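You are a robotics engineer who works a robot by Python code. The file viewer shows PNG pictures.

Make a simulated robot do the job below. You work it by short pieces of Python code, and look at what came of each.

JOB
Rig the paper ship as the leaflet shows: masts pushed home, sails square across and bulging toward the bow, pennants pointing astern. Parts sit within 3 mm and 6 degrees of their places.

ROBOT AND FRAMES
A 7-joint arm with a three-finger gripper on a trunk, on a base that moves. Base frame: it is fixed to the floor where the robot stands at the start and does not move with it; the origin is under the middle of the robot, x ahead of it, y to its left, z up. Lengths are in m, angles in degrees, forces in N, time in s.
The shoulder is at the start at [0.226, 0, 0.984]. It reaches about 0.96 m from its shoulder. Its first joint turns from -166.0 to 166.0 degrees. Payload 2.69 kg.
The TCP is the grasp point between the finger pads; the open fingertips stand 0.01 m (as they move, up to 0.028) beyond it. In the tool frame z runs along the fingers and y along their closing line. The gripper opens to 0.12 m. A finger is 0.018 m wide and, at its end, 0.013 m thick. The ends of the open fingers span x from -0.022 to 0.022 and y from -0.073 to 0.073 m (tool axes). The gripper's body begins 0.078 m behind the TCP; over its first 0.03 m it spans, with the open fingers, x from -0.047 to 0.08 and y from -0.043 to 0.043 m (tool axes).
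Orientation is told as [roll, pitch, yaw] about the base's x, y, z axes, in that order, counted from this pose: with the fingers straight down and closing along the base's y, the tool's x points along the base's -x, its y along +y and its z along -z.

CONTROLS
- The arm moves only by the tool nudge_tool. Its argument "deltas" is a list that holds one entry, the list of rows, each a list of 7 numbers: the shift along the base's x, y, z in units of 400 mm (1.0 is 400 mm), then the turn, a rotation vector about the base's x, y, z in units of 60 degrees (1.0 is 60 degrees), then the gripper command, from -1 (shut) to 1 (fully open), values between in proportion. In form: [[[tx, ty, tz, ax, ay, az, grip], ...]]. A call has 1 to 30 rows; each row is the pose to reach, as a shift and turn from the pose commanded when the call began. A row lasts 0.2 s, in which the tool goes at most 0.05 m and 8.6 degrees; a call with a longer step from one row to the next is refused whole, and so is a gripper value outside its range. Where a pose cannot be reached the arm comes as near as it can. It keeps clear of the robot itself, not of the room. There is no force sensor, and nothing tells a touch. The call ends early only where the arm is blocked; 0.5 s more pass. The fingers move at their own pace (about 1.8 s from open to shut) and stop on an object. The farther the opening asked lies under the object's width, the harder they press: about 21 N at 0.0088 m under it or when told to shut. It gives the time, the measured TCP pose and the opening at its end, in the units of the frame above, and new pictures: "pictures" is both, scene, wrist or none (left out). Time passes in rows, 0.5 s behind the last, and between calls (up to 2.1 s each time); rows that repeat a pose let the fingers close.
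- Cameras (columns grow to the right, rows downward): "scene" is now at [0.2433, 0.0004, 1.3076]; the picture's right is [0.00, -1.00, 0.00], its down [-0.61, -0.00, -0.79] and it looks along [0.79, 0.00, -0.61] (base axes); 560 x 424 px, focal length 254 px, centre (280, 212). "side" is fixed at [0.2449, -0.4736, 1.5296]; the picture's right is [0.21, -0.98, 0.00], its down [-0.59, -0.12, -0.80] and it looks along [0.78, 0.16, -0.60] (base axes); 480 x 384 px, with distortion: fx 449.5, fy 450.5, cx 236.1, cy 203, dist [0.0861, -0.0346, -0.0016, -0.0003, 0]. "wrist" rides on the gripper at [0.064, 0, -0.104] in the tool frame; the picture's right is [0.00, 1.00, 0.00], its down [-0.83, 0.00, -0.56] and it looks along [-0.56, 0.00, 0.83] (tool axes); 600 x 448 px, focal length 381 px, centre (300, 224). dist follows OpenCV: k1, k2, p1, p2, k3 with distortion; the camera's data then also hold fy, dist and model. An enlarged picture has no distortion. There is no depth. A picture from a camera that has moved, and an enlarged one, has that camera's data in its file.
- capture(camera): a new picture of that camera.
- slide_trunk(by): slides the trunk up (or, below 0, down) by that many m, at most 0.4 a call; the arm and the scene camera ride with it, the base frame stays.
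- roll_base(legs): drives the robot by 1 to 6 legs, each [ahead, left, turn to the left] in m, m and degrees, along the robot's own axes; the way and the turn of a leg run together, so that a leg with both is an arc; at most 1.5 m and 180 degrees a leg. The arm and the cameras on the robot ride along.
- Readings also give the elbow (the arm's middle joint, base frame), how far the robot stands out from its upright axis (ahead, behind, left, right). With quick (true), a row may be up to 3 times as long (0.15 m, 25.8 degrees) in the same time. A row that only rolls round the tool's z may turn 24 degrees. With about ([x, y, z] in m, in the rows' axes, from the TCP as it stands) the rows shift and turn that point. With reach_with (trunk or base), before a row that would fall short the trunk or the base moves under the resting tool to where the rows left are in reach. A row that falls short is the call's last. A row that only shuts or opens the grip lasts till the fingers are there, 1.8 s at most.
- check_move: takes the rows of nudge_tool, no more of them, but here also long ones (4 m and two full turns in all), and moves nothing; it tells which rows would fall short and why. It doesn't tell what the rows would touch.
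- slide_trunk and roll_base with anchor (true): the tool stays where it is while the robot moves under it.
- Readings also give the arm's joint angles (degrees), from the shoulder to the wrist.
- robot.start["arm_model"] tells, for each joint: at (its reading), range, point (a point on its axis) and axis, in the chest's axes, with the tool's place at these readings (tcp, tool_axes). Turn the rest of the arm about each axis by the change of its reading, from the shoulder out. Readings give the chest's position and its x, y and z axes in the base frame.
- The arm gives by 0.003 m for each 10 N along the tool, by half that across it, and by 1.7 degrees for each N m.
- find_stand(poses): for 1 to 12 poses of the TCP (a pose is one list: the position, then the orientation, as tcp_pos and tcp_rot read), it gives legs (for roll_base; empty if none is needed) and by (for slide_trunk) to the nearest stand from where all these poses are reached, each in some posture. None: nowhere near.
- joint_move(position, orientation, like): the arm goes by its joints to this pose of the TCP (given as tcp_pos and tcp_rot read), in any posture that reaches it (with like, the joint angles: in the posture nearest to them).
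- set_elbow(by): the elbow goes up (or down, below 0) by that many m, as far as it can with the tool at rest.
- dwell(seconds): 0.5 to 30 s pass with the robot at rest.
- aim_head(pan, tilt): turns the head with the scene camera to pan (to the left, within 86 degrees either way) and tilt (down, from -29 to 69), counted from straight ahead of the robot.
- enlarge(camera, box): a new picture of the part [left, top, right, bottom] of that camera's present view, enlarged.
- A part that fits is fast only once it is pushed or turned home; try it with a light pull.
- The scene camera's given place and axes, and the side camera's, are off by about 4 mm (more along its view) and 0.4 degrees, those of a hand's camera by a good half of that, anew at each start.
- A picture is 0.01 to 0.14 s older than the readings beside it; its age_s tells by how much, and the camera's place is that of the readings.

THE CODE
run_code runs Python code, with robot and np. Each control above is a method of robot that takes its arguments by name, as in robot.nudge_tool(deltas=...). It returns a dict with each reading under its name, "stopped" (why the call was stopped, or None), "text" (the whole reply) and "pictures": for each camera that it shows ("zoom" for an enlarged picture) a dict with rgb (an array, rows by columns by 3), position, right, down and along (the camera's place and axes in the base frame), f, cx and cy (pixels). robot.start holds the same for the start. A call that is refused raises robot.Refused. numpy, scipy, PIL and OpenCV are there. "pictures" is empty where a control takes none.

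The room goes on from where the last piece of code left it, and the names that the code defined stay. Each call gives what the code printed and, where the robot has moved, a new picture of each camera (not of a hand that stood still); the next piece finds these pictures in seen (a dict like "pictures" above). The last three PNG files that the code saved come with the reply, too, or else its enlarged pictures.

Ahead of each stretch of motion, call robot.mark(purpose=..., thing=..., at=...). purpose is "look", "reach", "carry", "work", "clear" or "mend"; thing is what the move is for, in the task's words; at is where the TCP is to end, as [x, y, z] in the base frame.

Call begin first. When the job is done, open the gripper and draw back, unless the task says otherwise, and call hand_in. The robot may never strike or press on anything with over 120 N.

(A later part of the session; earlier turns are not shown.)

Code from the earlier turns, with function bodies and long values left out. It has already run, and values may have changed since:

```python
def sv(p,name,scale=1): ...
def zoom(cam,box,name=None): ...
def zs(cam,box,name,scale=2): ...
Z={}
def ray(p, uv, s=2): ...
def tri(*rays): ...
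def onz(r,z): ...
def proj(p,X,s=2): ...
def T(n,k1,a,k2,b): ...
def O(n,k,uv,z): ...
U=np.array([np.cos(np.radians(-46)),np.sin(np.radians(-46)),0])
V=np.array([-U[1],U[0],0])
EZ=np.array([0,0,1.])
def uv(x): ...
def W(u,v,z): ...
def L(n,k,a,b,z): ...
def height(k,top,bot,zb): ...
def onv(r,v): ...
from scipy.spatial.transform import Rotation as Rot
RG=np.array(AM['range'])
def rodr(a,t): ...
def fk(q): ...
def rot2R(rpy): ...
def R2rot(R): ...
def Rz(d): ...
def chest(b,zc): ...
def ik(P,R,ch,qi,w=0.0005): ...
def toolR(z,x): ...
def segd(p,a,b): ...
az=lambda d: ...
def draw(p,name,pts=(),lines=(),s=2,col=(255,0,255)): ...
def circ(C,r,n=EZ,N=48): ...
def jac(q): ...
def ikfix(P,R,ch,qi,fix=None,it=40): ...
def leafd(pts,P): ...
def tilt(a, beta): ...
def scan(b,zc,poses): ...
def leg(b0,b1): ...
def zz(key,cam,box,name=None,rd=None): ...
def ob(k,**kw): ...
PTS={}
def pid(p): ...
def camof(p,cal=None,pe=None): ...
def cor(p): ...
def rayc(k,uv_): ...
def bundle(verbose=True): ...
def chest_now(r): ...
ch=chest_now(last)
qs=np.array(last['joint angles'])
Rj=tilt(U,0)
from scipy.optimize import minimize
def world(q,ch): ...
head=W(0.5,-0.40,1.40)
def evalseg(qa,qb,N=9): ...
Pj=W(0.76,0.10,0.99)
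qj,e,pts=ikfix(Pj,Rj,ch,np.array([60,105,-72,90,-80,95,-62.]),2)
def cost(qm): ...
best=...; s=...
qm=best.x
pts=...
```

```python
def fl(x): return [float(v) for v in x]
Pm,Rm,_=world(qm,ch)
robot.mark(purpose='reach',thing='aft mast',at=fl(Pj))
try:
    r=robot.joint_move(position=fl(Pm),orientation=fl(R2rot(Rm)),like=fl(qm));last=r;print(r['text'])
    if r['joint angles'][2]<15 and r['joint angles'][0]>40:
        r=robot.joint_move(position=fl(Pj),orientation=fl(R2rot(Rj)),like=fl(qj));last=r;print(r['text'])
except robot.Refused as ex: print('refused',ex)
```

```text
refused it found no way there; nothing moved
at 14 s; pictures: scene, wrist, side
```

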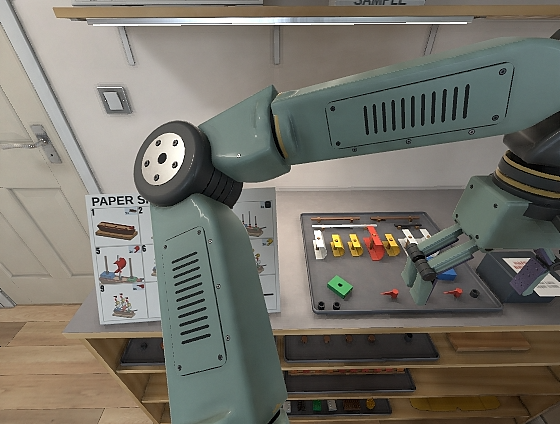

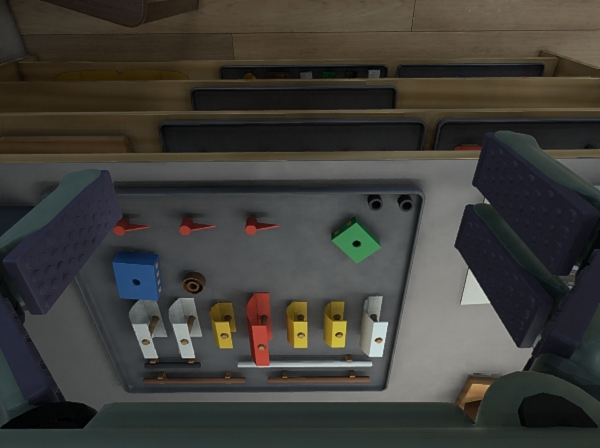

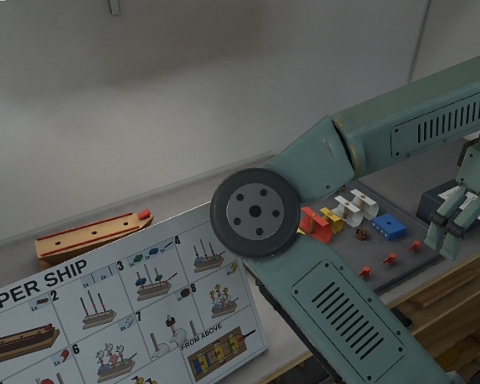

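```python
def bodyd(qa,qb,N=9):
    d=9
    for t in np.linspace(0,1,N):
        P,R,pts=world(qa+(qb-qa)*t,ch)
        for X in(P,pts[5],P+R@np.array([0.08,0,-0.1])):
            d=min(d,np.linalg.norm((X-W(0.5,-0.45,0))[:2]))
    return d
print(bodyd(qs,qs),bodyd(qs,qm))
def cost(qm):
    c=0
    for a,b in[(qs,qm),(qm,qj)]:
        dev,sink,lf,hd,tb,sh,ln=evalseg(a,b,7)
        c+=ln+30*(max(0,dev-0.14)+max(0,sink-0.02)+max(0,0.12-lf)+max(0,0.36-bodyd(a,b,7))+max(0,0.11-tb)+max(0,0.11-sh))+np.linalg.norm(a-b)*0.003
    return c+np.maximum(0,12-np.minimum(qm-RG[:,0],RG[:,1]-qm)).sum()*0.3
cands=[]
for x0 in [[35,70,0,65,0,100,0.],[20,80,10,50,0,100,20.],[50,60,10,80,10,100,30.]]:
    s=minimize(cost,np.array(x0),method='Nelder-Mead',options=dict(maxfev=600,initial_simplex=np.r_[[x0],np.array(x0)-10*np.eye(7)]))
    print(s.x,s.fun,np.round(evalseg(qs,s.x),3),np.round(evalseg(s.x,qj),3),bodyd(qs,s.x));cands.append((s.fun,s.x))
qm=sorted(cands,key=lambda c:c[0])[0][1]
for a,b in[(qs,qm),(qm,qj)]:
    for t in np.linspace(0,1,5):
        P,R,pts=world(a+(b-a)*t,ch);print(uv(P),uv(pts[3]),uv(pts[5]))
```

```text
0.34209299978846763 0.26708444712643464
[  5.1658  76.1103  36.2504  62.0344 -37.1184 103.0175 -11.2082] 2.9458438572345393 [0.154 0.    0.118 0.345 0.145 0.147 0.492] [0.143 0.    0.12  0.473 0.145 0.165 0.629] 0.34209299978846763
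[  6.1432  76.0058  21.3553  61.0865 -20.7129 103.0118  10.1953] 2.9284062687758534 [0.154 0.    0.119 0.345 0.149 0.136 0.494] [0.144 0.    0.12  0.465 0.149 0.14  0.621] 0.34209299978846763
[ 87.623   19.191    2.7235  89.4381  13.6831 100.8527  19.4167] 3.038934316599011 [0.138 0.    0.159 0.345 0.111 0.343 0.449] [0.144 0.    0.225 0.473 0.16  0.265 0.677] 0.3321461396839038
[ 0.7296 -0.1158  1.1036] [ 0.3962 -0.0419  1.2199] [ 0.7296 -0.1158  1.339 ]
[ 0.7495 -0.1587  1.193 ] [ 0.4262 -0.005   1.1645] [ 0.7046 -0.0419  1.3924]
[ 0.7229 -0.1462  1.293 ] [0.4658 0.019  1.1046] [0.6795 0.0623 1.3932]
[ 0.6683 -0.0569  1.3554] [0.5104 0.0275 1.0421] [0.6733 0.1769 1.3285]
[0.6181 0.0915 1.3305] [0.5552 0.0193 0.9786] [0.6942 0.2708 1.1983]
[0.6181 0.0915 1.3305] [0.5552 0.0193 0.9786] [0.6942 0.2708 1.1983]
[0.5264 0.0621 1.3553] [ 0.6514 -0.0054  1.0205] [0.7259 0.1823 1.3206]
[0.4933 0.1064 1.2715] [ 0.7354 -0.0596  1.0568] [0.7082 0.1273 1.3654]
[0.5812 0.1503 1.1303] [ 0.8001 -0.1381  1.0877] [0.7047 0.1152 1.3276]
[0.76 0.1  0.99] [ 0.8394 -0.235   1.1144] [0.7601 0.1    1.2254]
at 14 s; pictures: none, as the robot has not moved
```

```python
qm=cands[1][1]
Pm,Rm,_=world(qm,ch)
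robot.mark(purpose='reach',thing='aft mast',at=fl(Pj))
try:
    r=robot.joint_move(position=fl(Pm),orientation=fl(R2rot(Rm)),like=fl(qm));last=r;print(r['text'])
    if np.abs(np.array(r['joint angles'])-qm).max()<12:
        r=robot.joint_move(position=fl(Pj),orientation=fl(R2rot(Rj)),like=fl(qj));last=r;print(r['text'])
except robot.Refused as ex: print('refused',ex)
```

```text
refused it found no way there; nothing moved
at 14 s; pictures: scene, wrist, side
```

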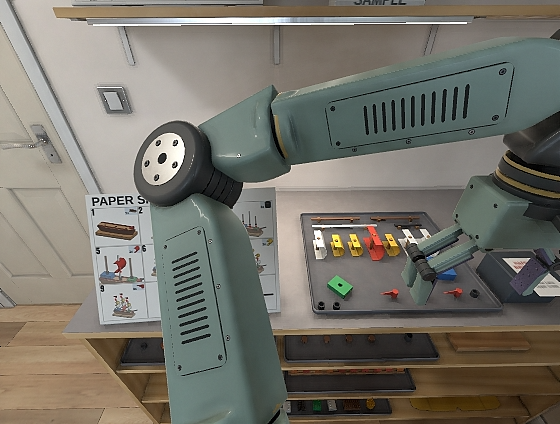

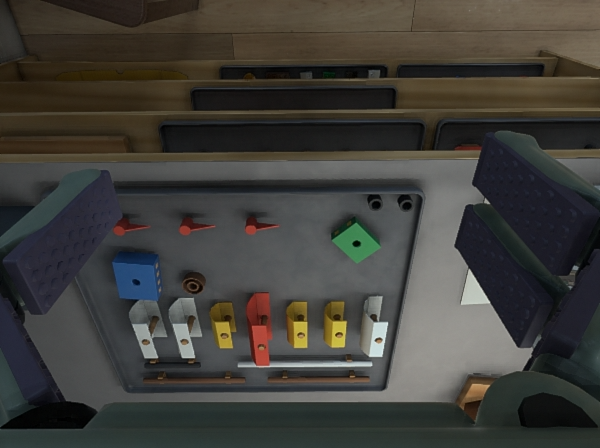

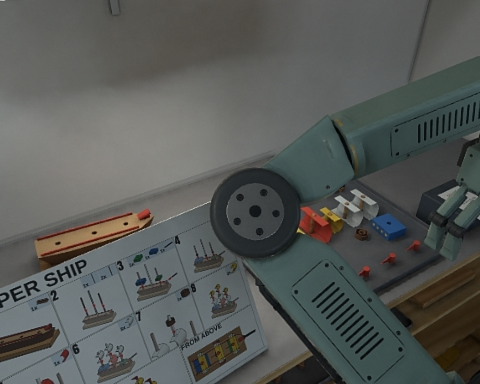

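```python
def jm(q):
    P,R,_=world(q,chest_now(last))
    return robot.joint_move(position=fl(P),orientation=fl(R2rot(R)),like=fl(q))
for t in [0.7,0.5,0.3]:
    try:
        r=jm(qs+(qm-qs)*t);last=r;print(t,qs+(qm-qs)*t);print(r['text']);break
    except robot.Refused as ex: print(t,'refused',ex)
```

```text
0.7 refused it found no way there; nothing moved
0.5 [ -9.6784  96.8529  37.3276  88.7433  13.3935 104.2559  41.8977]
clock: 16.2
tcp_pos: [0.788, -0.7213, 1.2931]
tcp_rot: [-6.9, 64.6, 48.2]
width: 0.12
joint angles: [-24.9, 112.8, 56.2, 88.5, -4.0, 102.5, 64.1]
elbow: [0.6436, -0.4024, 1.1912]
trunk travel left (down, up): [-0.611, 0.002]
robot x, y, heading: [0.3339, -0.8487, 43.4]
stands out: [0.677, 0.306, 0.306, 0.306]
chest position: [0.425, -0.7613, 1.0335]
chest axes: [[0.726, 0.6877, 0.0], [-0.6877, 0.726, 0.0], [0.0, 0.0, 1.0]]
head pan, tilt: [-0.1, 35.9]
at 16 s; pictures: scene, wrist, side
```

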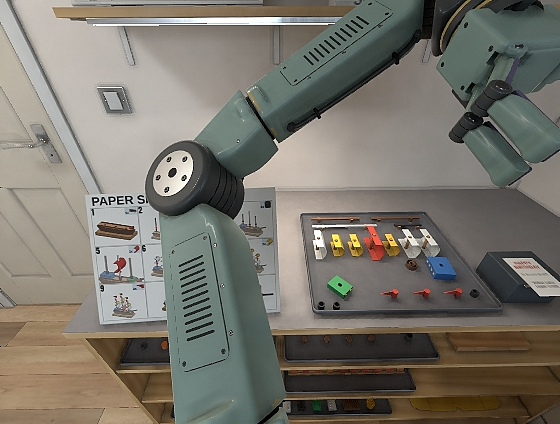

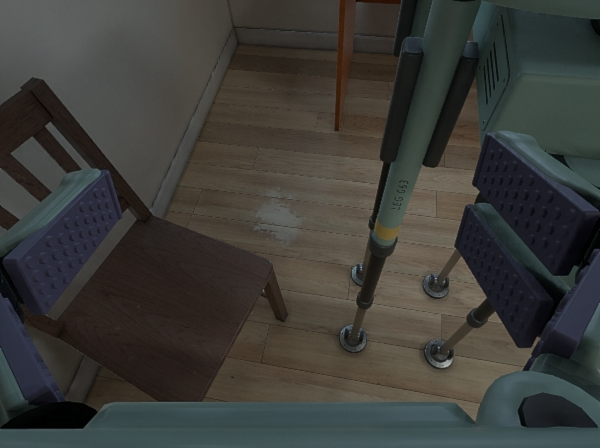

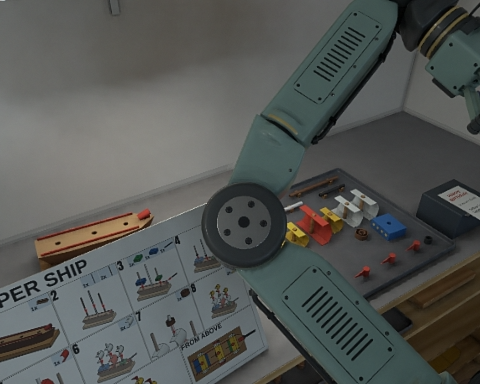

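```python
_P,_R,_=world(qs+(qm-qs)*0.5,ch)
CMD={'P':_P,'R':_R,'w':0.12}
def meas(r=None):
    r=r or last;return np.array(r['tcp_pos']),rot2R(r['tcp_rot'])
def ang(Ra,Rb): return np.degrees(Rot.from_matrix(Rb@Ra.T).magnitude())
def slerp(Ra,Rb,t): return Rot.from_rotvec(Rot.from_matrix(Rb@Ra.T).as_rotvec()*t).as_matrix()@Ra
def path(wps):
    # wps: (P,R,width,step[,turn step]); None keeps the value before
    P,R,w=CMD['P'],CMD['R'],CMD['w'];out=[]
    for wp in wps:
        P2=P if wp[0] is None else np.array(wp[0],float);R2_=R if wp[1] is None else wp[1];w2=w if wp[2] is None else wp[2]
        st=wp[3] if len(wp)>3 else 0.045;ts=wp[4] if len(wp)>4 else 8.2
        n=max(1,int(np.ceil(max(np.linalg.norm(P2-P)/st,ang(R,R2_)/ts)-1e-6)))
        for i in range(1,n+1):out.append((P+(P2-P)*i/n,slerp(R,R2_,i/n),w2))
        P,R,w=P2,R2_,w2
    return out
def rows_of(ps):
    return [fl(np.r_[(P-CMD['P'])/0.4,np.degrees(Rot.from_matrix(R@CMD['R'].T).as_rotvec())/60,np.clip(w/0.06-1,-1,1)]) for P,R,w in ps]
def sim(ps,verbose=True,q=None,ch=None):
    ch=ch or chest_now(last);q=np.array(last['joint angles']) if q is None else q;lf=9;em=0;top=0;mg=999;ez=9
    for P,R,w in ps:
        q,e,pts=ikfix(P,R,ch,q);lf=min(lf,leafd(pts,P));em=max(em,e);mg=min(mg,np.minimum(q-RG[:,0],RG[:,1]-q).min());ez=min(ez,pts[3][2])
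        if uv(pts[5])[1]>0.31:top=max(top,pts[5][2])
    if verbose:print('sim: n',len(ps),'q',np.round(q),'elbow',uv(pts[3]),'min elbow z %.3f leaf %.3f err %.4f wrist top %.3f margin %.0f'%(ez,lf,em,top,mg))
    return q
def chk(ps): print(robot.check_move(deltas=[rows_of(ps[:30])])['text'])
def brief(r):
    P,R=meas(r)
    print('t %.1f tcp'%r['clock'],uv(P),'dev mm(u,v,z)',np.round(np.array([(P-CMD['P'])@U,(P-CMD['P'])@V,(P-CMD['P'])[2]])*1000,1),'rot dev %.2f'%ang(R,CMD['R']),'w',r['width'],'q',r['joint angles'],'elbow',uv(r['elbow']),'chest z',r['chest position'][2],'stopped',r['stopped'])
def run(ps,**kw):
    global last
    while ps:
        n=len(ps) if len(ps)<=30 else min(30,(len(ps)+1)//2)
        part,ps=ps[:n],ps[n:]
        r=robot.nudge_tool(deltas=[rows_of(part)],**kw);last=r
        CMD.update(P=part[-1][0],R=part[-1][1],w=part[-1][2]);brief(r)
        if r['stopped']:print(r['text']);return False
    return True
print(uv(CMD['P']),uv(meas()[0]),ang(CMD['R'],meas()[1]))
Rw=toolR(-EZ,az(-120))
ps=path([(W(0.76,0.16,1.08),slerp(CMD['R'],Rw,0.7),0.035),(W(0.76,0.30,0.97),Rw,None)])
sim(ps);chk(ps)
```

```text
[ 0.7229 -0.1462  1.293 ] [ 0.7234 -0.1453  1.2931] 0.2368037394567011
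sim: n 13 q [  4. 111. 111.  36.  61.  96. 172.] elbow [0.5625 0.0016 1.1533] min elbow z 1.153 leaf 0.195 err 0.0241 wrist top 0.000 margin 0
would fall short: row 3, 4, 5, 6, 7, 8, 9, 10 (row 3: joint 2, 6 at its end (1 is at the shoulder); short by 0.021 m and 3.0 degrees; another posture of the arm reaches the last pose; with reach_with the robot looks for a place from which the rows are in reach)
at 16 s; pictures: scene, wrist, side
```

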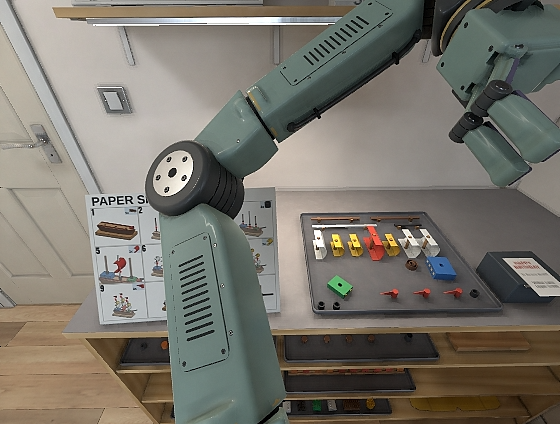

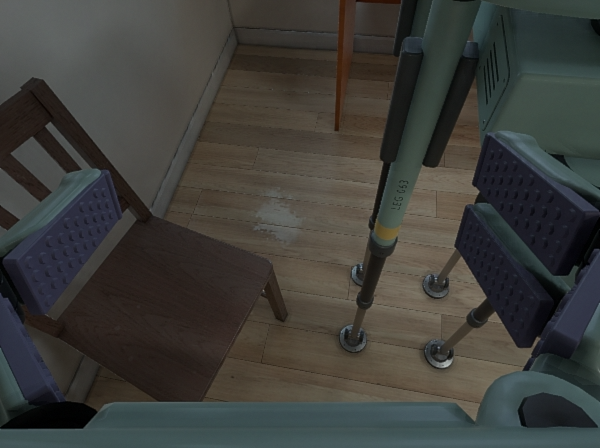

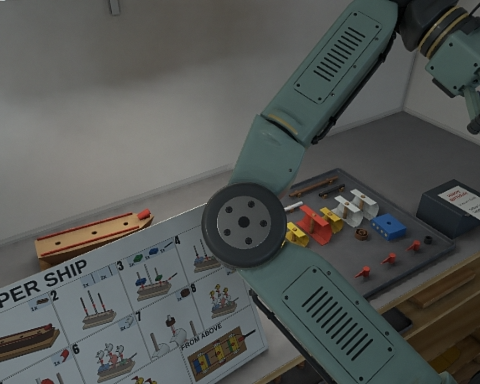

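```python
def jpath(qa,qb,w=None,ch=None,step=0.045,ts=8.0,end=None,N=80):
    ch=ch or chest_now(last);w=CMD['w'] if w is None else w
    F=[world(qa+(qb-qa)*t,ch)[:2] for t in np.linspace(0,1,N+1)]
    dP0=CMD['P']-F[0][0];dR0=CMD['R']@F[0][1].T
    dP1=(end[0]-F[-1][0]) if end else np.zeros(3);dR1=(end[1]@F[-1][1].T) if end else np.eye(3)
    F=[(P+dP0*(1-t)+dP1*t,slerp(dR0,dR1,t)@R) for (P,R),t in zip(F,np.linspace(0,1,N+1))]
    return resample(F,w,step,ts)
def resample(F,w,step=0.045,ts=8.0):
    s=np.r_[0,np.cumsum([max(np.linalg.norm(b[0]-a[0])/step,ang(a[1],b[1])/ts,1e-9) for a,b in zip(F,F[1:])])]
    n=max(1,int(np.ceil(s[-1])));out=[]
    for x in np.linspace(0,s[-1],n+1)[1:]:
        i=min(np.searchsorted(s,x,'right')-1,len(F)-2);t=(x-s[i])/(s[i+1]-s[i])
        out.append((F[i][0]+(F[i+1][0]-F[i][0])*t,slerp(F[i][1],F[i+1][1],t),w))
    return out
ch=chest_now(last)
Ps=W(0.77,0.315,0.95);Rs=toolR(-EZ,az(-135))
q1,e,pts=ikfix(Ps,Rs,ch,np.array([4,111,85,36,61,96,0.]),2);print(q1,e,uv(pts[3]))
q2,e,pts=ikfix(Ps,Rs,ch,np.array([40,111,-85,36,-61,96,-20.]),2);print(q2,e,uv(pts[3]))
print(np.round(evalseg(q1,q2),3))
ps=jpath(np.array(last['joint angles']),q1,0.035,end=(Ps,Rs));sim(ps);chk(ps)
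for P,R,w in ps[::2]:print(uv(P),uv(P-R[:,2]*0.235))
```

```text
[ -3.1017 101.4068  85.      50.9957  86.3625  98.2201 172.    ] 0.03799154564850208 [0.5204 0.0193 1.1078]
[  34.1496  101.4098  -85.       23.914   -89.8784  102.4447 -145.2744] 6.544019093083087e-06 [ 0.6727 -0.0245  1.1077]
[0.629 0.    0.153 0.484 0.115 0.06  1.743]
sim: n 14 q [ -5.  96.  74.  40.  95. 105. 172.] elbow [0.5004 0.0203 1.1055] min elbow z 1.106 leaf 0.113 err 0.1267 wrist top 1.188 margin 0
would fall short: row 13, 14 (row 13: joint 7 at its end (1 is at the shoulder); short by 0.025 m and 5.0 degrees; another posture of the arm reaches the last pose; with reach_with the robot looks for a place from which the rows are in reach)
[ 0.7449 -0.1134  1.2718] [0.6869 0.0858 1.3822]
[ 0.782  -0.0461  1.2258] [0.7016 0.1309 1.3579]
[0.8086 0.0229 1.1753] [0.7159 0.1729 1.3306]
[0.8233 0.0926 1.121 ] [0.7299 0.2119 1.3007]
[0.8244 0.1623 1.0649] [0.7433 0.2478 1.2682]
[0.8106 0.2307 1.0102] [0.7557 0.2801 1.2333]
[0.7853 0.2895 0.9667] [0.7659 0.3051 1.2003]
at 16 s; pictures: scene, wrist, side
```

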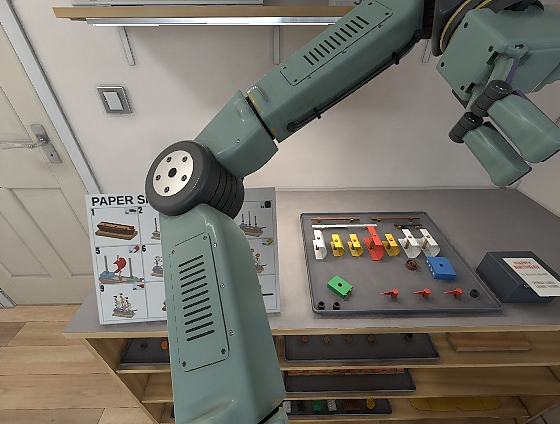

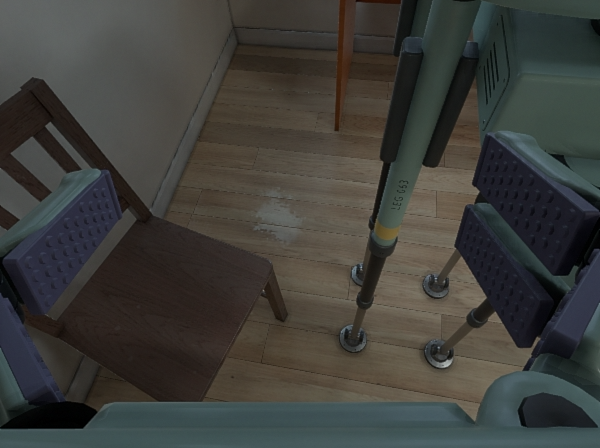

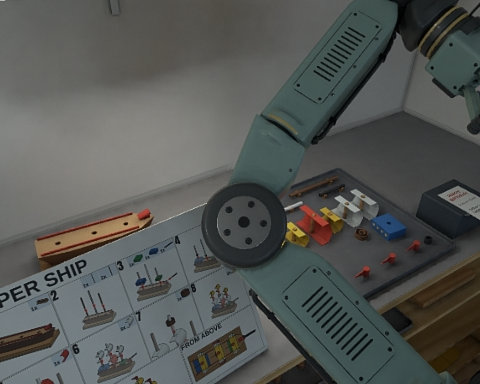

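```python
HA=PTS['hA']*[1,1,0];HM=PTS['hM']*[1,1,0];HF=PTS['hF']*[1,1,0]
A=(PTS['bow']-(PTS['stL']+PTS['stR'])/2)*[1,1,0];A/=np.linalg.norm(A);C=np.cross(EZ,A);print('ship axis',np.degrees(np.arctan2(A[1],A[0])))
poses={'mastpick':(W(.70,.39,.835),tilt(U,0)),'mastpick2':(W(.9,.39,.835),tilt(U,0)),
'aft ins':(HA+.94*EZ,toolR(az(155),EZ)),'aft ins170':(HA+.94*EZ,toolR(az(170),EZ)),'fore ins':(HF+.94*EZ,toolR(az(155),EZ)),
'green':(W(.657,.107,.835),tilt(U,0)),'pen':(W(.79,.08,.85),tilt(U,0)),'blue':(W(.947,.16,.845),tilt(U,0)),
'sailV':(W(.62,.255,.86),tilt(U,0)),'sailT':(W(.67,.255,.85),tilt(U,40)),'sailT2':(W(.90,.255,.86),tilt(U,40)),
'mainT hi':(HM+1.11*EZ,tilt(A,40)),'mainT lo':(HM+.94*EZ,tilt(A,40)),'mainV hi':(HM+1.077*EZ,tilt(A,0)),'mainV lo':(HM+.97*EZ,tilt(A,0)),
'aftV hi':(HA+1.067*EZ,tilt(A,5)),'aftV lo':(HA+.92*EZ,tilt(A,0)),'foreT lo':(HF+.93*EZ,tilt(A,40))}
def flip(q):
    q=np.array(q,float);q[5]*=-1
    for i in(4,6):q[i]+=180 if q[i]<0 else -180
    return q
def scan(b,zc,poses):
    ch=chest(b,zc)
    for n,(P,R) in poses.items():
        qi=np.array([30,105,-85,70,-80,85,-70.])
        for j3 in [-85,-100,-110]:
            qi[2]=j3;q,e,pts=ikfix(P,R,ch,qi,2)
            if e<1e-3: print(n.ljust(10),np.round(flip(q)),'leaf %.2f ez %.2f'%(leafd(pts,P),pts[3][2]));qi=q.copy()
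scan(np.r_[W(0.5,-0.34,0)[:2],44],1.034,poses)
```

```text
ship axis -51.68730790749587
mastpick   [ 68.  90. -85.  94.  91. -95. 115.] leaf 0.23 ez 1.04
mastpick   [  68.  106. -100.   94.  106.  -79.  113.] leaf 0.24 ez 1.13
mastpick   [  65.  115. -110.   94.  116.  -70.  110.] leaf 0.24 ez 1.18
mastpick2  [ 71.  91. -85.  65.  88. -95.  84.] leaf 0.23 ez 1.04
mastpick2  [  70.  100. -100.   65.  103.  -85.   83.] leaf 0.23 ez 1.09
mastpick2  [  69.  106. -110.   65.  113.  -80.   81.] leaf 0.24 ez 1.12
aft ins    [ 47.  66. -85. 103. 121. -16. 128.] leaf 0.16 ez 0.89
aft ins    [  46.   85. -100.  103. -139.  -12.   41.] leaf 0.17 ez 1.00
aft ins    [  43.   97. -110.  103. -107.  -22.   18.] leaf 0.15 ez 1.07
aft ins170 [ 43.  71. -85.  90. 155. -35.  98.] leaf 0.15 ez 0.92
aft ins170 [  42.   86. -100.   90. -168.  -33.   71.] leaf 0.16 ez 1.00
aft ins170 [  39.   96. -110.   90. -145.  -37.   56.] leaf 0.17 ez 1.06
fore ins   [ 65.  66. -85. 104. 140. -31. 110.] leaf 0.20 ez 0.89
fore ins   [  65.   85. -100.  104. -169.  -26.   70.] leaf 0.22 ez 1.00
fore ins   [  61.   97. -110.  104. -139.  -32.   47.] leaf 0.22 ez 1.07
green      [110. 100. -85. 147. 100. -84. 127.] leaf 0.17 ez 1.10
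pen        [123. 100. -85. 133. 100. -87.  99.] leaf 0.24 ez 1.10
blue       [107.  92. -85.  98.  93. -95.  81.] leaf 0.24 ez 1.05
blue       [ 107.  109. -100.   98.  108.  -78.   78.] leaf 0.24 ez 1.14
blue       [ 104.  119. -110.   98.  118.  -69.   74.] leaf 0.24 ez 1.20
sailV      [ 82. 100. -85. 125. 101. -88. 134.] leaf 0.15 ez 1.10
sailT      [ 94.  83. -85. 106. 123. -88. 103.] leaf 0.24 ez 0.99
sailT      [  93.  102. -100.  106.  141.  -73.   90.] leaf 0.24 ez 1.10
sailT      [  90.  114. -110.  106.  153.  -67.   79.] leaf 0.24 ez 1.17
sailT2     [  85.   88.  -85.   58.  123. -110.   70.] leaf 0.24 ez 1.02
sailT2     [  85.   96. -100.   58.  136. -103.   65.] leaf 0.24 ez 1.07
sailT2     [  83.  101. -110.   58.  145. -100.   61.] leaf 0.24 ez 1.09
mainT hi   [ 37. 117. -85.  71. 143. -74. 133.] leaf 0.19 ez 1.20
mainT lo   [ 40.  97. -85.  85. 123. -65. 137.] leaf 0.17 ez 1.08
mainT lo   [  39.  111. -100.   85.  143.  -55.  126.] leaf 0.17 ez 1.16
mainT lo   [  37.  119. -110.   85.  158.  -51.  117.] leaf 0.17 ez 1.20
mainV hi   [  13.  115.  -85.   54.  108. -108.  141.] leaf 0.11 ez 1.19
mainV hi   [  12.  123. -100.   54.  122. -101.  138.] leaf 0.13 ez 1.22
mainV lo   [  18.  106.  -85.   68.  103. -100.  147.] leaf 0.09 ez 1.13
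mainV lo   [  18.  116. -100.   68.  117.  -91.  144.] leaf 0.12 ez 1.18
mainV lo   [  16.  121. -110.   68.  127.  -86.  141.] leaf 0.13 ez 1.21
aftV hi    [   3.  113.  -85.   46.  107. -105.  143.] leaf 0.08 ez 1.18
aftV hi    [   3.  119. -100.   46.  121.  -99.  140.] leaf 0.11 ez 1.20
aftV hi    [   1.  123. -110.   46.  130.  -96.  138.] leaf 0.12 ez 1.22
aftV lo    [  7.  99. -85.  60.  96. -99. 150.] leaf 0.03 ez 1.10
aftV lo    [   7.  108. -100.   60.  111.  -91.  148.] leaf 0.06 ez 1.14
aftV lo    [   5.  113. -110.   60.  120.  -86.  145.] leaf 0.08 ez 1.17
foreT lo   [ 48.  96. -85.  87. 125. -67. 131.] leaf 0.19 ez 1.07
foreT lo   [  48.  110. -100.   87.  145.  -57.  119.] leaf 0.20 ez 1.15
foreT lo   [  45.  118. -110.   87.  159.  -53.  110.] leaf 0.20 ez 1.19
at 16 s; pictures: none, as the robot has not moved
```

```python
ch=chest_now(last);qc=np.array(last['joint angles'])
Pe=W(0.76,0.33,0.94);Re=tilt(U,0)
ends=[]
for j3 in[-45,-60,-85,-110,-135]:
    q2,e,pts=ikfix(Pe,Re,ch,np.array([34,100,j3,30,90,-100,100.]),2);print(np.round(q2),round(e,4),uv(pts[3]));ends.append(q2)
for q1 in [[18,95,60,30,5,15,55],[15,88,56,32,0,20,60],[22,90,56,25,0,15,60]]:
    q1=np.array(q1,float);P,R,pts=world(q1,ch);print('q1',q1,uv(P),uv(pts[3]),'unfold',np.round(evalseg(qc,q1),2))
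    for q2 in ends:print('   ',np.round(evalseg(q1,q2),3))
```

```text
[  25.   97.  -45.   12.   47. -106.   73.] 0.0397 [ 0.5974 -0.0005  1.1346]
[  19.  102.  -60.    2.   59. -100.   67.] 0.0042 [ 0.6322 -0.0043  1.1028]
[  19.  101.  -85.    2.   84. -101.   67.] 0.0046 [ 0.6323 -0.0045  1.1037]
[  19.  101. -110.    2.  109. -102.   67.] 0.0045 [ 0.632  -0.0046  1.1048]
[  25.  106. -135.   12.  137.  -97.   73.] 0.0431 [0.6016 0.0112 1.0721]
q1 [18. 95. 60. 30.  5. 15. 55.] [1.0583 0.3626 1.2784] [ 0.6436 -0.0053  1.0825] unfold [0.14 0.   0.19 0.36 0.25 0.06 0.7 ]
    [0.239 0.    0.215 0.508 0.11  0.058 0.729]
    [0.269 0.    0.188 0.495 0.124 0.049 0.798]
    [0.291 0.    0.173 0.501 0.111 0.04  0.863]
    [0.316 0.    0.163 0.505 0.097 0.032 0.927]
    [ 0.349  0.     0.184  0.496  0.11  -0.01   0.987]
q1 [15. 88. 56. 32.  0. 20. 60.] [1.0299 0.3863 1.2178] [0.6258 0.0053 1.0407] unfold [0.16 0.   0.16 0.36 0.21 0.06 0.72]
    [0.235 0.    0.199 0.513 0.11  0.12  0.683]
    [0.265 0.    0.179 0.497 0.124 0.111 0.755]
    [0.288 0.    0.163 0.511 0.111 0.103 0.825]
    [0.314 0.008 0.15  0.52  0.089 0.095 0.894]
    [0.347 0.    0.166 0.51  0.11  0.049 0.956]
q1 [22. 90. 56. 25.  0. 15. 60.] [1.074  0.3824 1.205 ] [ 0.6661 -0.0129  1.0532] unfold [0.18 0.   0.18 0.36 0.22 0.07 0.76]
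    [0.204 0.    0.215 0.513 0.11  0.145 0.638]
    [0.228 0.    0.188 0.497 0.124 0.137 0.699]
    [0.247 0.    0.176 0.509 0.111 0.131 0.754]
    [0.267 0.005 0.169 0.516 0.092 0.125 0.806]
    [0.297 0.    0.191 0.508 0.11  0.087 0.854]
at 16 s; pictures: none, as the robot has not moved
```

```python
q1=np.array([22,88,56,26,0,15,60.]);P1,R1,pts1=world(q1,ch);print(uv(P1),uv(pts1[5]),R1)
ends=[]
Pe,Re,pte=world(np.array([36,100,-85,27,85,-40,105.]),ch);print('end',uv(Pe),uv(pte[5]),uv(pte[3]))
for j3 in[-45,-60,-85,-110,-135]:
    q2,e,pts=ikfix(Pe,Re,ch,np.array([34,100,j3,30,-j3,-40,100.]),2);print(np.round(q2),round(e,4),uv(pts[3]),np.round(evalseg(q1,q2),3));ends.append(q2)
ps=jpath(qc,q1,0.035);sim(ps)
for P,R,w in ps[::2]:print(uv(P),uv(P-R[:,2]*0.235))
chk(ps)
```

```text
[1.0812 0.3803 1.1794] [0.8938 0.2626 1.0992] [[ 0.0301 -0.4073  0.9128]
 [ 0.8683 -0.4417 -0.2258]
 [ 0.4952  0.7994  0.3403]]
end [0.8203 0.5157 1.0559] [0.7744 0.3143 1.1688] [ 0.6836 -0.0289  1.099 ]
[ 32.  91. -45.  27.  48. -49. 100.] 0.0 [ 0.6732 -0.0178  1.0672] [0.133 0.    0.239 0.534 0.211 0.116 0.443]
[ 34.  94. -60.  27.  62. -46. 102.] 0.0 [ 0.6797 -0.0228  1.0779] [0.163 0.    0.239 0.526 0.211 0.089 0.494]
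[ 36. 100. -85.  27.  85. -40. 105.] 0.0 [ 0.6836 -0.0289  1.099 ] [0.219 0.    0.239 0.512 0.211 0.042 0.603]
[  35.  106. -110.   27.  111.  -34.  104.] 0.0 [ 0.6785 -0.0311  1.1202] [0.273 0.    0.238 0.496 0.211 0.003 0.726]
[  32.  111. -135.   27.  140.  -30.   97.] 0.0 [ 0.6659 -0.0294  1.1372] [ 0.313  0.     0.215  0.484  0.211 -0.022  0.85 ]
sim: n 18 q [ 21.  90.  67.  26. -20.  15.  69.] elbow [ 0.6624 -0.0108  1.0485] min elbow z 1.048 leaf 0.182 err 0.0000 wrist top 0.000 margin 12
[ 0.7509 -0.1306  1.3141] [0.6844 0.0809 1.3921]
[ 0.8037 -0.0887  1.3562] [0.6974 0.1191 1.3834]
[ 0.8526 -0.0327  1.3919] [0.7152 0.1562 1.3656]
[0.8983 0.0358 1.4138] [0.7379 0.1903 1.3389]
[0.9418 0.1126 1.4156] [0.7649 0.2197 1.3039]
[0.9818 0.1892 1.3945] [0.7943 0.242  1.263 ]
[1.0176 0.2589 1.3521] [0.8244 0.2566 1.2184]
[1.048  0.3174 1.2923] [0.8536 0.264  1.1716]
[1.072  0.3628 1.2194] [0.8811 0.2647 1.1236]
every row is in reach
at 16 s; pictures: scene, wrist, side
```

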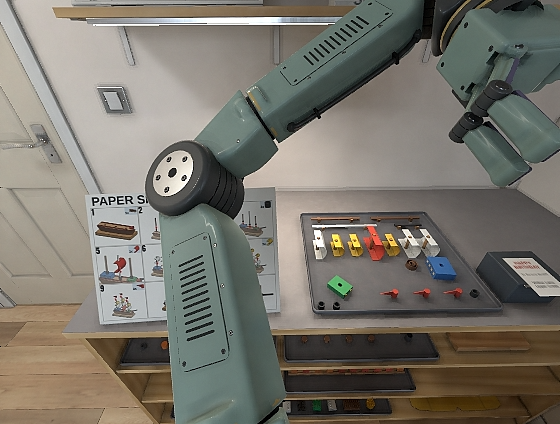

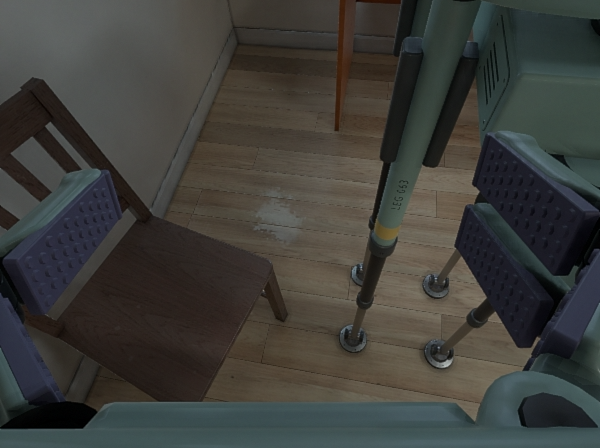

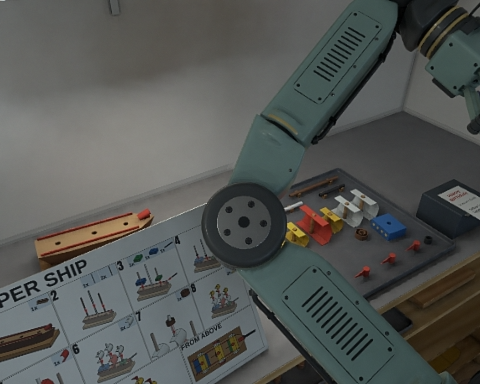

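```python
q1=np.array([30,85,56,23,0,13,60.]);P1,R1,pts1=world(q1,ch);print(uv(P1),uv(pts1[5]),uv(pts1[3]))
print(np.round(evalseg(qc,q1,21),3))
ps=jpath(qc,q1,0.035);sim(ps)
print(min(np.hypot(max(0,0.365-uv(P)[1]),max(0,1.366-P[2])) for P,R,w in ps))
robot.mark(purpose='reach',thing='aft mast',at=fl(P1))
run(ps)
```

```text
[1.1627 0.3272 1.1124] [0.9641 0.2163 1.0519] [ 0.7094 -0.0387  1.0218]
[0.203 0.    0.177 0.356 0.196 0.103 0.819]
sim: n 19 q [ 29.  87.  68.  23. -21.  13.  70.] elbow [ 0.7065 -0.0365  1.0285] min elbow z 1.028 leaf 0.187 err 0.0000 wrist top 0.000 margin 12
0.13100735022869262
t 20.5 tcp [1.1615 0.3274 1.1131] dev mm(u,v,z) [-1.2  0.2  0.7] rot dev 0.20 w 0.0353 q [30.2, 86.3, 61.6, 21.2, -10.3, 14.2, 64.8] elbow [ 0.7113 -0.0411  1.0296] chest z 1.0343 stopped None
at 21 s; pictures: scene, wrist, side
```

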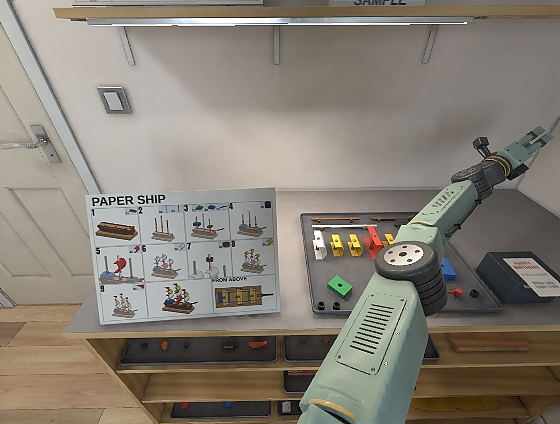

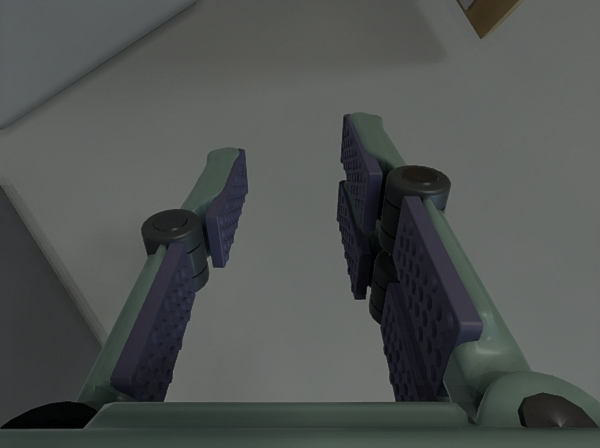

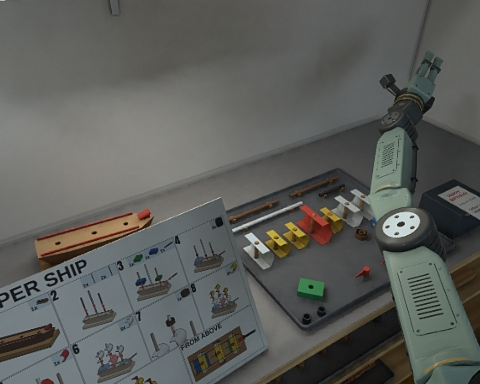

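```python
zz('h_sc','scene',[445,115,560,205],'a.png');zz('h_sd','side',[360,45,470,135],'b.png');zz('w035','wrist',[0,0,600,448]);zz('leaf','scene',[85,185,285,330],'c.png')
Pt,Rt=meas();print(last['width'])
```

```text
0.0353
at 21 s; pictures: a.png, b.png, c.png
```

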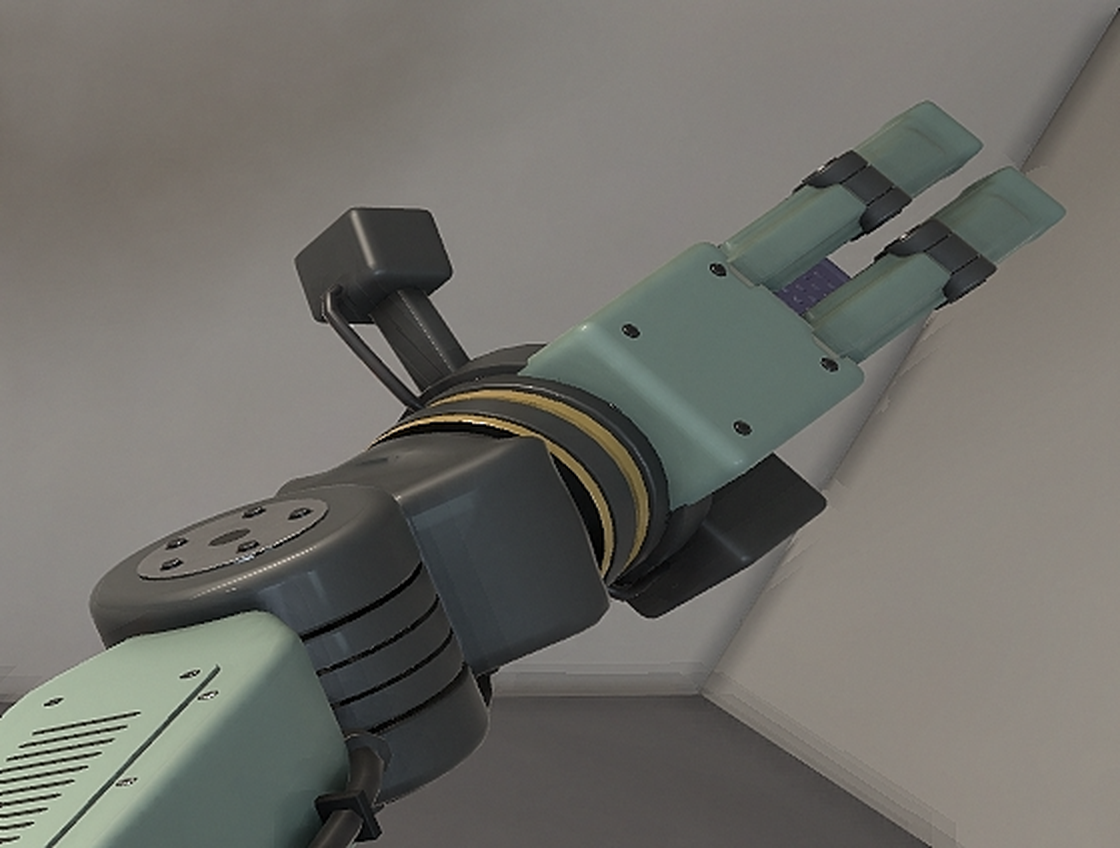

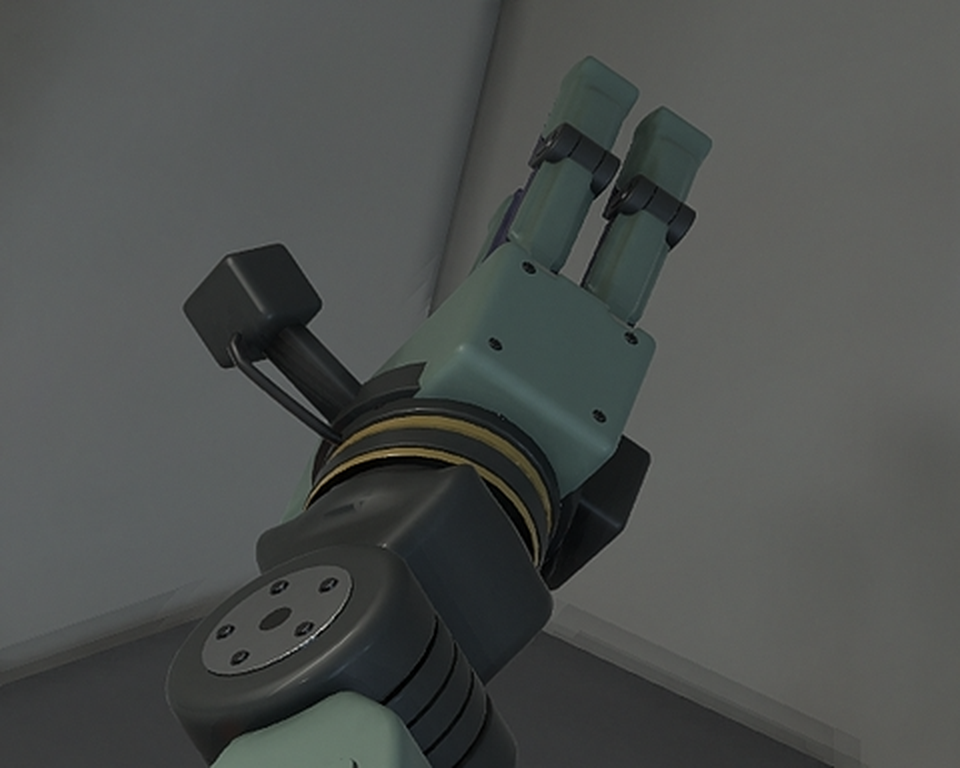

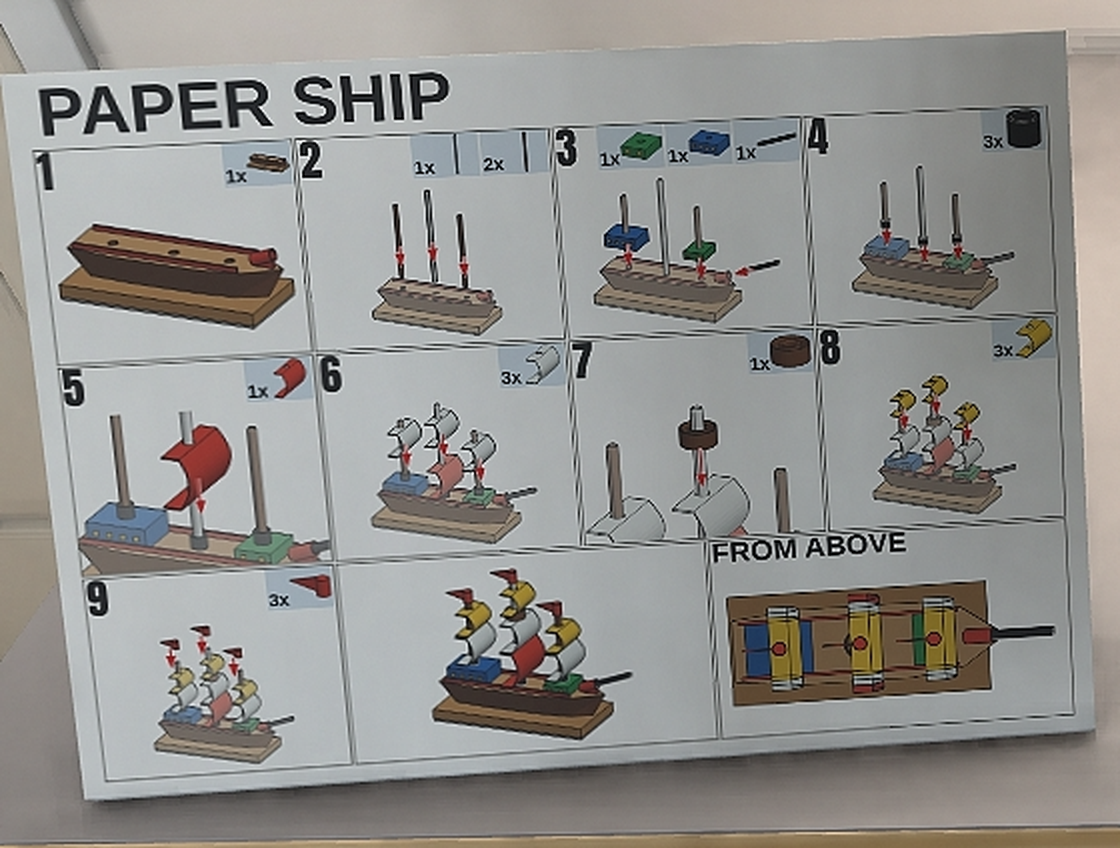

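```python
def TT(n,a,b):
    x,r=tri(rayc('h_sc',a),rayc('h_sd',b));print(n,np.round(Rt.T@(x-Pt)*1000,1),np.round(r*1000,1))
TT('screw1',(718,269),(529,267));TT('screw2',(830,365),(631,339));TT('screw3',(631,331),(496,344));TT('screw4',(743,428),(600,416))
TT('tip+x',(931,101),(591,57));TT('tip+x in',(983,146),(639,91));TT('tip-x in',(1012,167),(666,107));TT('tip-x',(1066,209),(712,141))
TT('cam1',(355,209),(232,256));TT('cam2',(430,209),(282,244));TT('cam3',(453,272),(322,301));TT('cam4',(296,260),(183,305));TT('cam5',(378,272),(268,316))
TT('box1',(827,503),(650,455));TT('box2',(745,560),(622,531));TT('box3',(648,617),(553,589))
TT('j6 disk',(229,537),(275,618));TT('body corner',(864,375),(655,340));TT('body corner2',(708,242),(508,243))
# finger pad corners in the wrist picture, on the pads' planes
def tooly(k,uvp,y):
    p=Z[k];o,d=rayc(k,uvp);P,R=meas(p['rd']);o=R.T@(o-P);d=R.T@d;return (o+d*(y-o[1])/d[1])*1000
sv(Z['w035'],'a.png',2)
print(Rt.T@(cor(Z['w035'])['position']-Pt),Rt.T@(Z['w035']['position']-Pt))
```

```text
screw1 [ 15.2  44.6 -91.5] [0.1 0.1]
screw2 [-19.2  43.9 -90.8] [0. 0.]
screw3 [  14.9   44.5 -127.4] [0.2 0.2]
screw4 [ -19.2   44.4 -127.1] [0.1 0.1]
tip+x [19.6 32.8 25.8] [0.1 0.1]
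tip+x in [ 2.3 32.2 26.2] [0.1 0.1]
tip-x in [-6.3 34.  24.2] [0.2 0.2]
tip-x [-22.7  34.7  22.8] [0.1 0.1]
cam1 [  82.3   14.  -118. ] [0.3 0.3]
cam2 [ 71.2  13.3 -99.5] [0.1 0.1]
cam3 [  53.8   12.5 -109.6] [0.2 0.2]
cam4 [  82.6  -11.1 -113.8] [0.5 0.5]
cam5 [  65.    10.6 -125.5] [0.1 0.1]
box1 [-47.8  16.3 -88.2] [0.2 0.2]
box2 [ -46.5   21.  -128.8] [0.2 0.2]
box3 [ -47.2  -10.2 -124.6] [0.3 0.3]
j6 disk [  29.5   17.  -234. ] [0.2 0.2]
body corner [-25.9  43.  -83.9] [0.2 0.2]
body corner2 [ 22.1  41.3 -82.3] [0.3 0.3]
[ 0.0615 -0.001  -0.1051] [ 0.0611 -0.0005 -0.1038]
at 21 s; pictures: a.png
```

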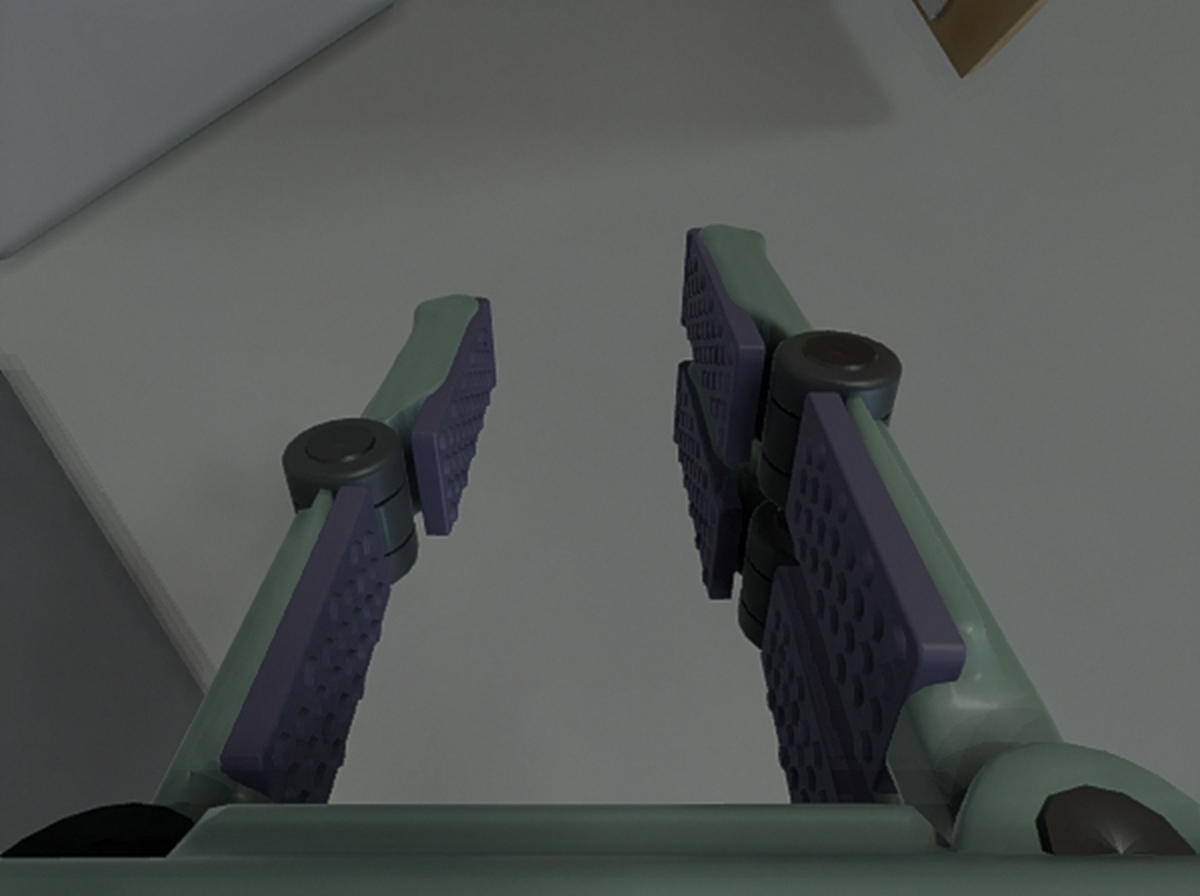

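```python
ch=chest_now(last);q1=np.array(last['joint angles'])
qe=np.array([42,96,-80,24,80,-45,100.]);Pe,Re,pte=world(qe,ch);print('end',uv(Pe),uv(pte[5]),uv(pte[3]))
for j3 in[-45,-85,-110,-135]:
    q2,e,pts=ikfix(Pe,Re,ch,np.array([44,96,j3,24,-j3,-45,100.]),2);print(np.round(q2),round(e,4),uv(pts[3]),np.round(evalseg(q1,q2),3))
robot.mark(purpose='reach',thing='aft mast',at=fl(Pe))
try:
    r=robot.joint_move(position=fl(Pe),orientation=fl(R2rot(Re)),like=fl(qe));last=r;CMD.update(P=Pe,R=Re);brief(r)
except robot.Refused as ex: print('refused',ex)
```

```text
end [0.9336 0.4572 0.9975] [0.8635 0.2785 1.1337] [ 0.7169 -0.0475  1.078 ]
[ 39.  89. -45.  24.  48. -52.  96.] 0.0 [ 0.7089 -0.0392  1.056 ] [0.117 0.    0.285 0.538 0.168 0.195 0.396]
[ 42.  97. -85.  24.  85. -44. 100.] 0.0 [ 0.717  -0.0481  1.0816] [0.197 0.    0.285 0.52  0.168 0.125 0.542]
[  41.  102. -110.   24.  111.  -39.   99.] 0.0 [ 0.7133 -0.0487  1.099 ] [0.248 0.    0.285 0.509 0.168 0.085 0.655]
[  39.  107. -135.   24.  139.  -35.   94.] 0.0 [ 0.7039 -0.0454  1.1131] [0.288 0.    0.271 0.5   0.168 0.059 0.768]
t 25.0 tcp [0.934  0.4567 0.9979] dev mm(u,v,z) [ 0.3 -0.5  0.4] rot dev 0.20 w 0.0353 q [39.9, 95.9, -75.4, 19.9, 77.4, -46.0, 97.2] elbow [ 0.7054 -0.0378  1.0741] chest z 1.0305 stopped None
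at 25 s; pictures: scene, wrist, side
```

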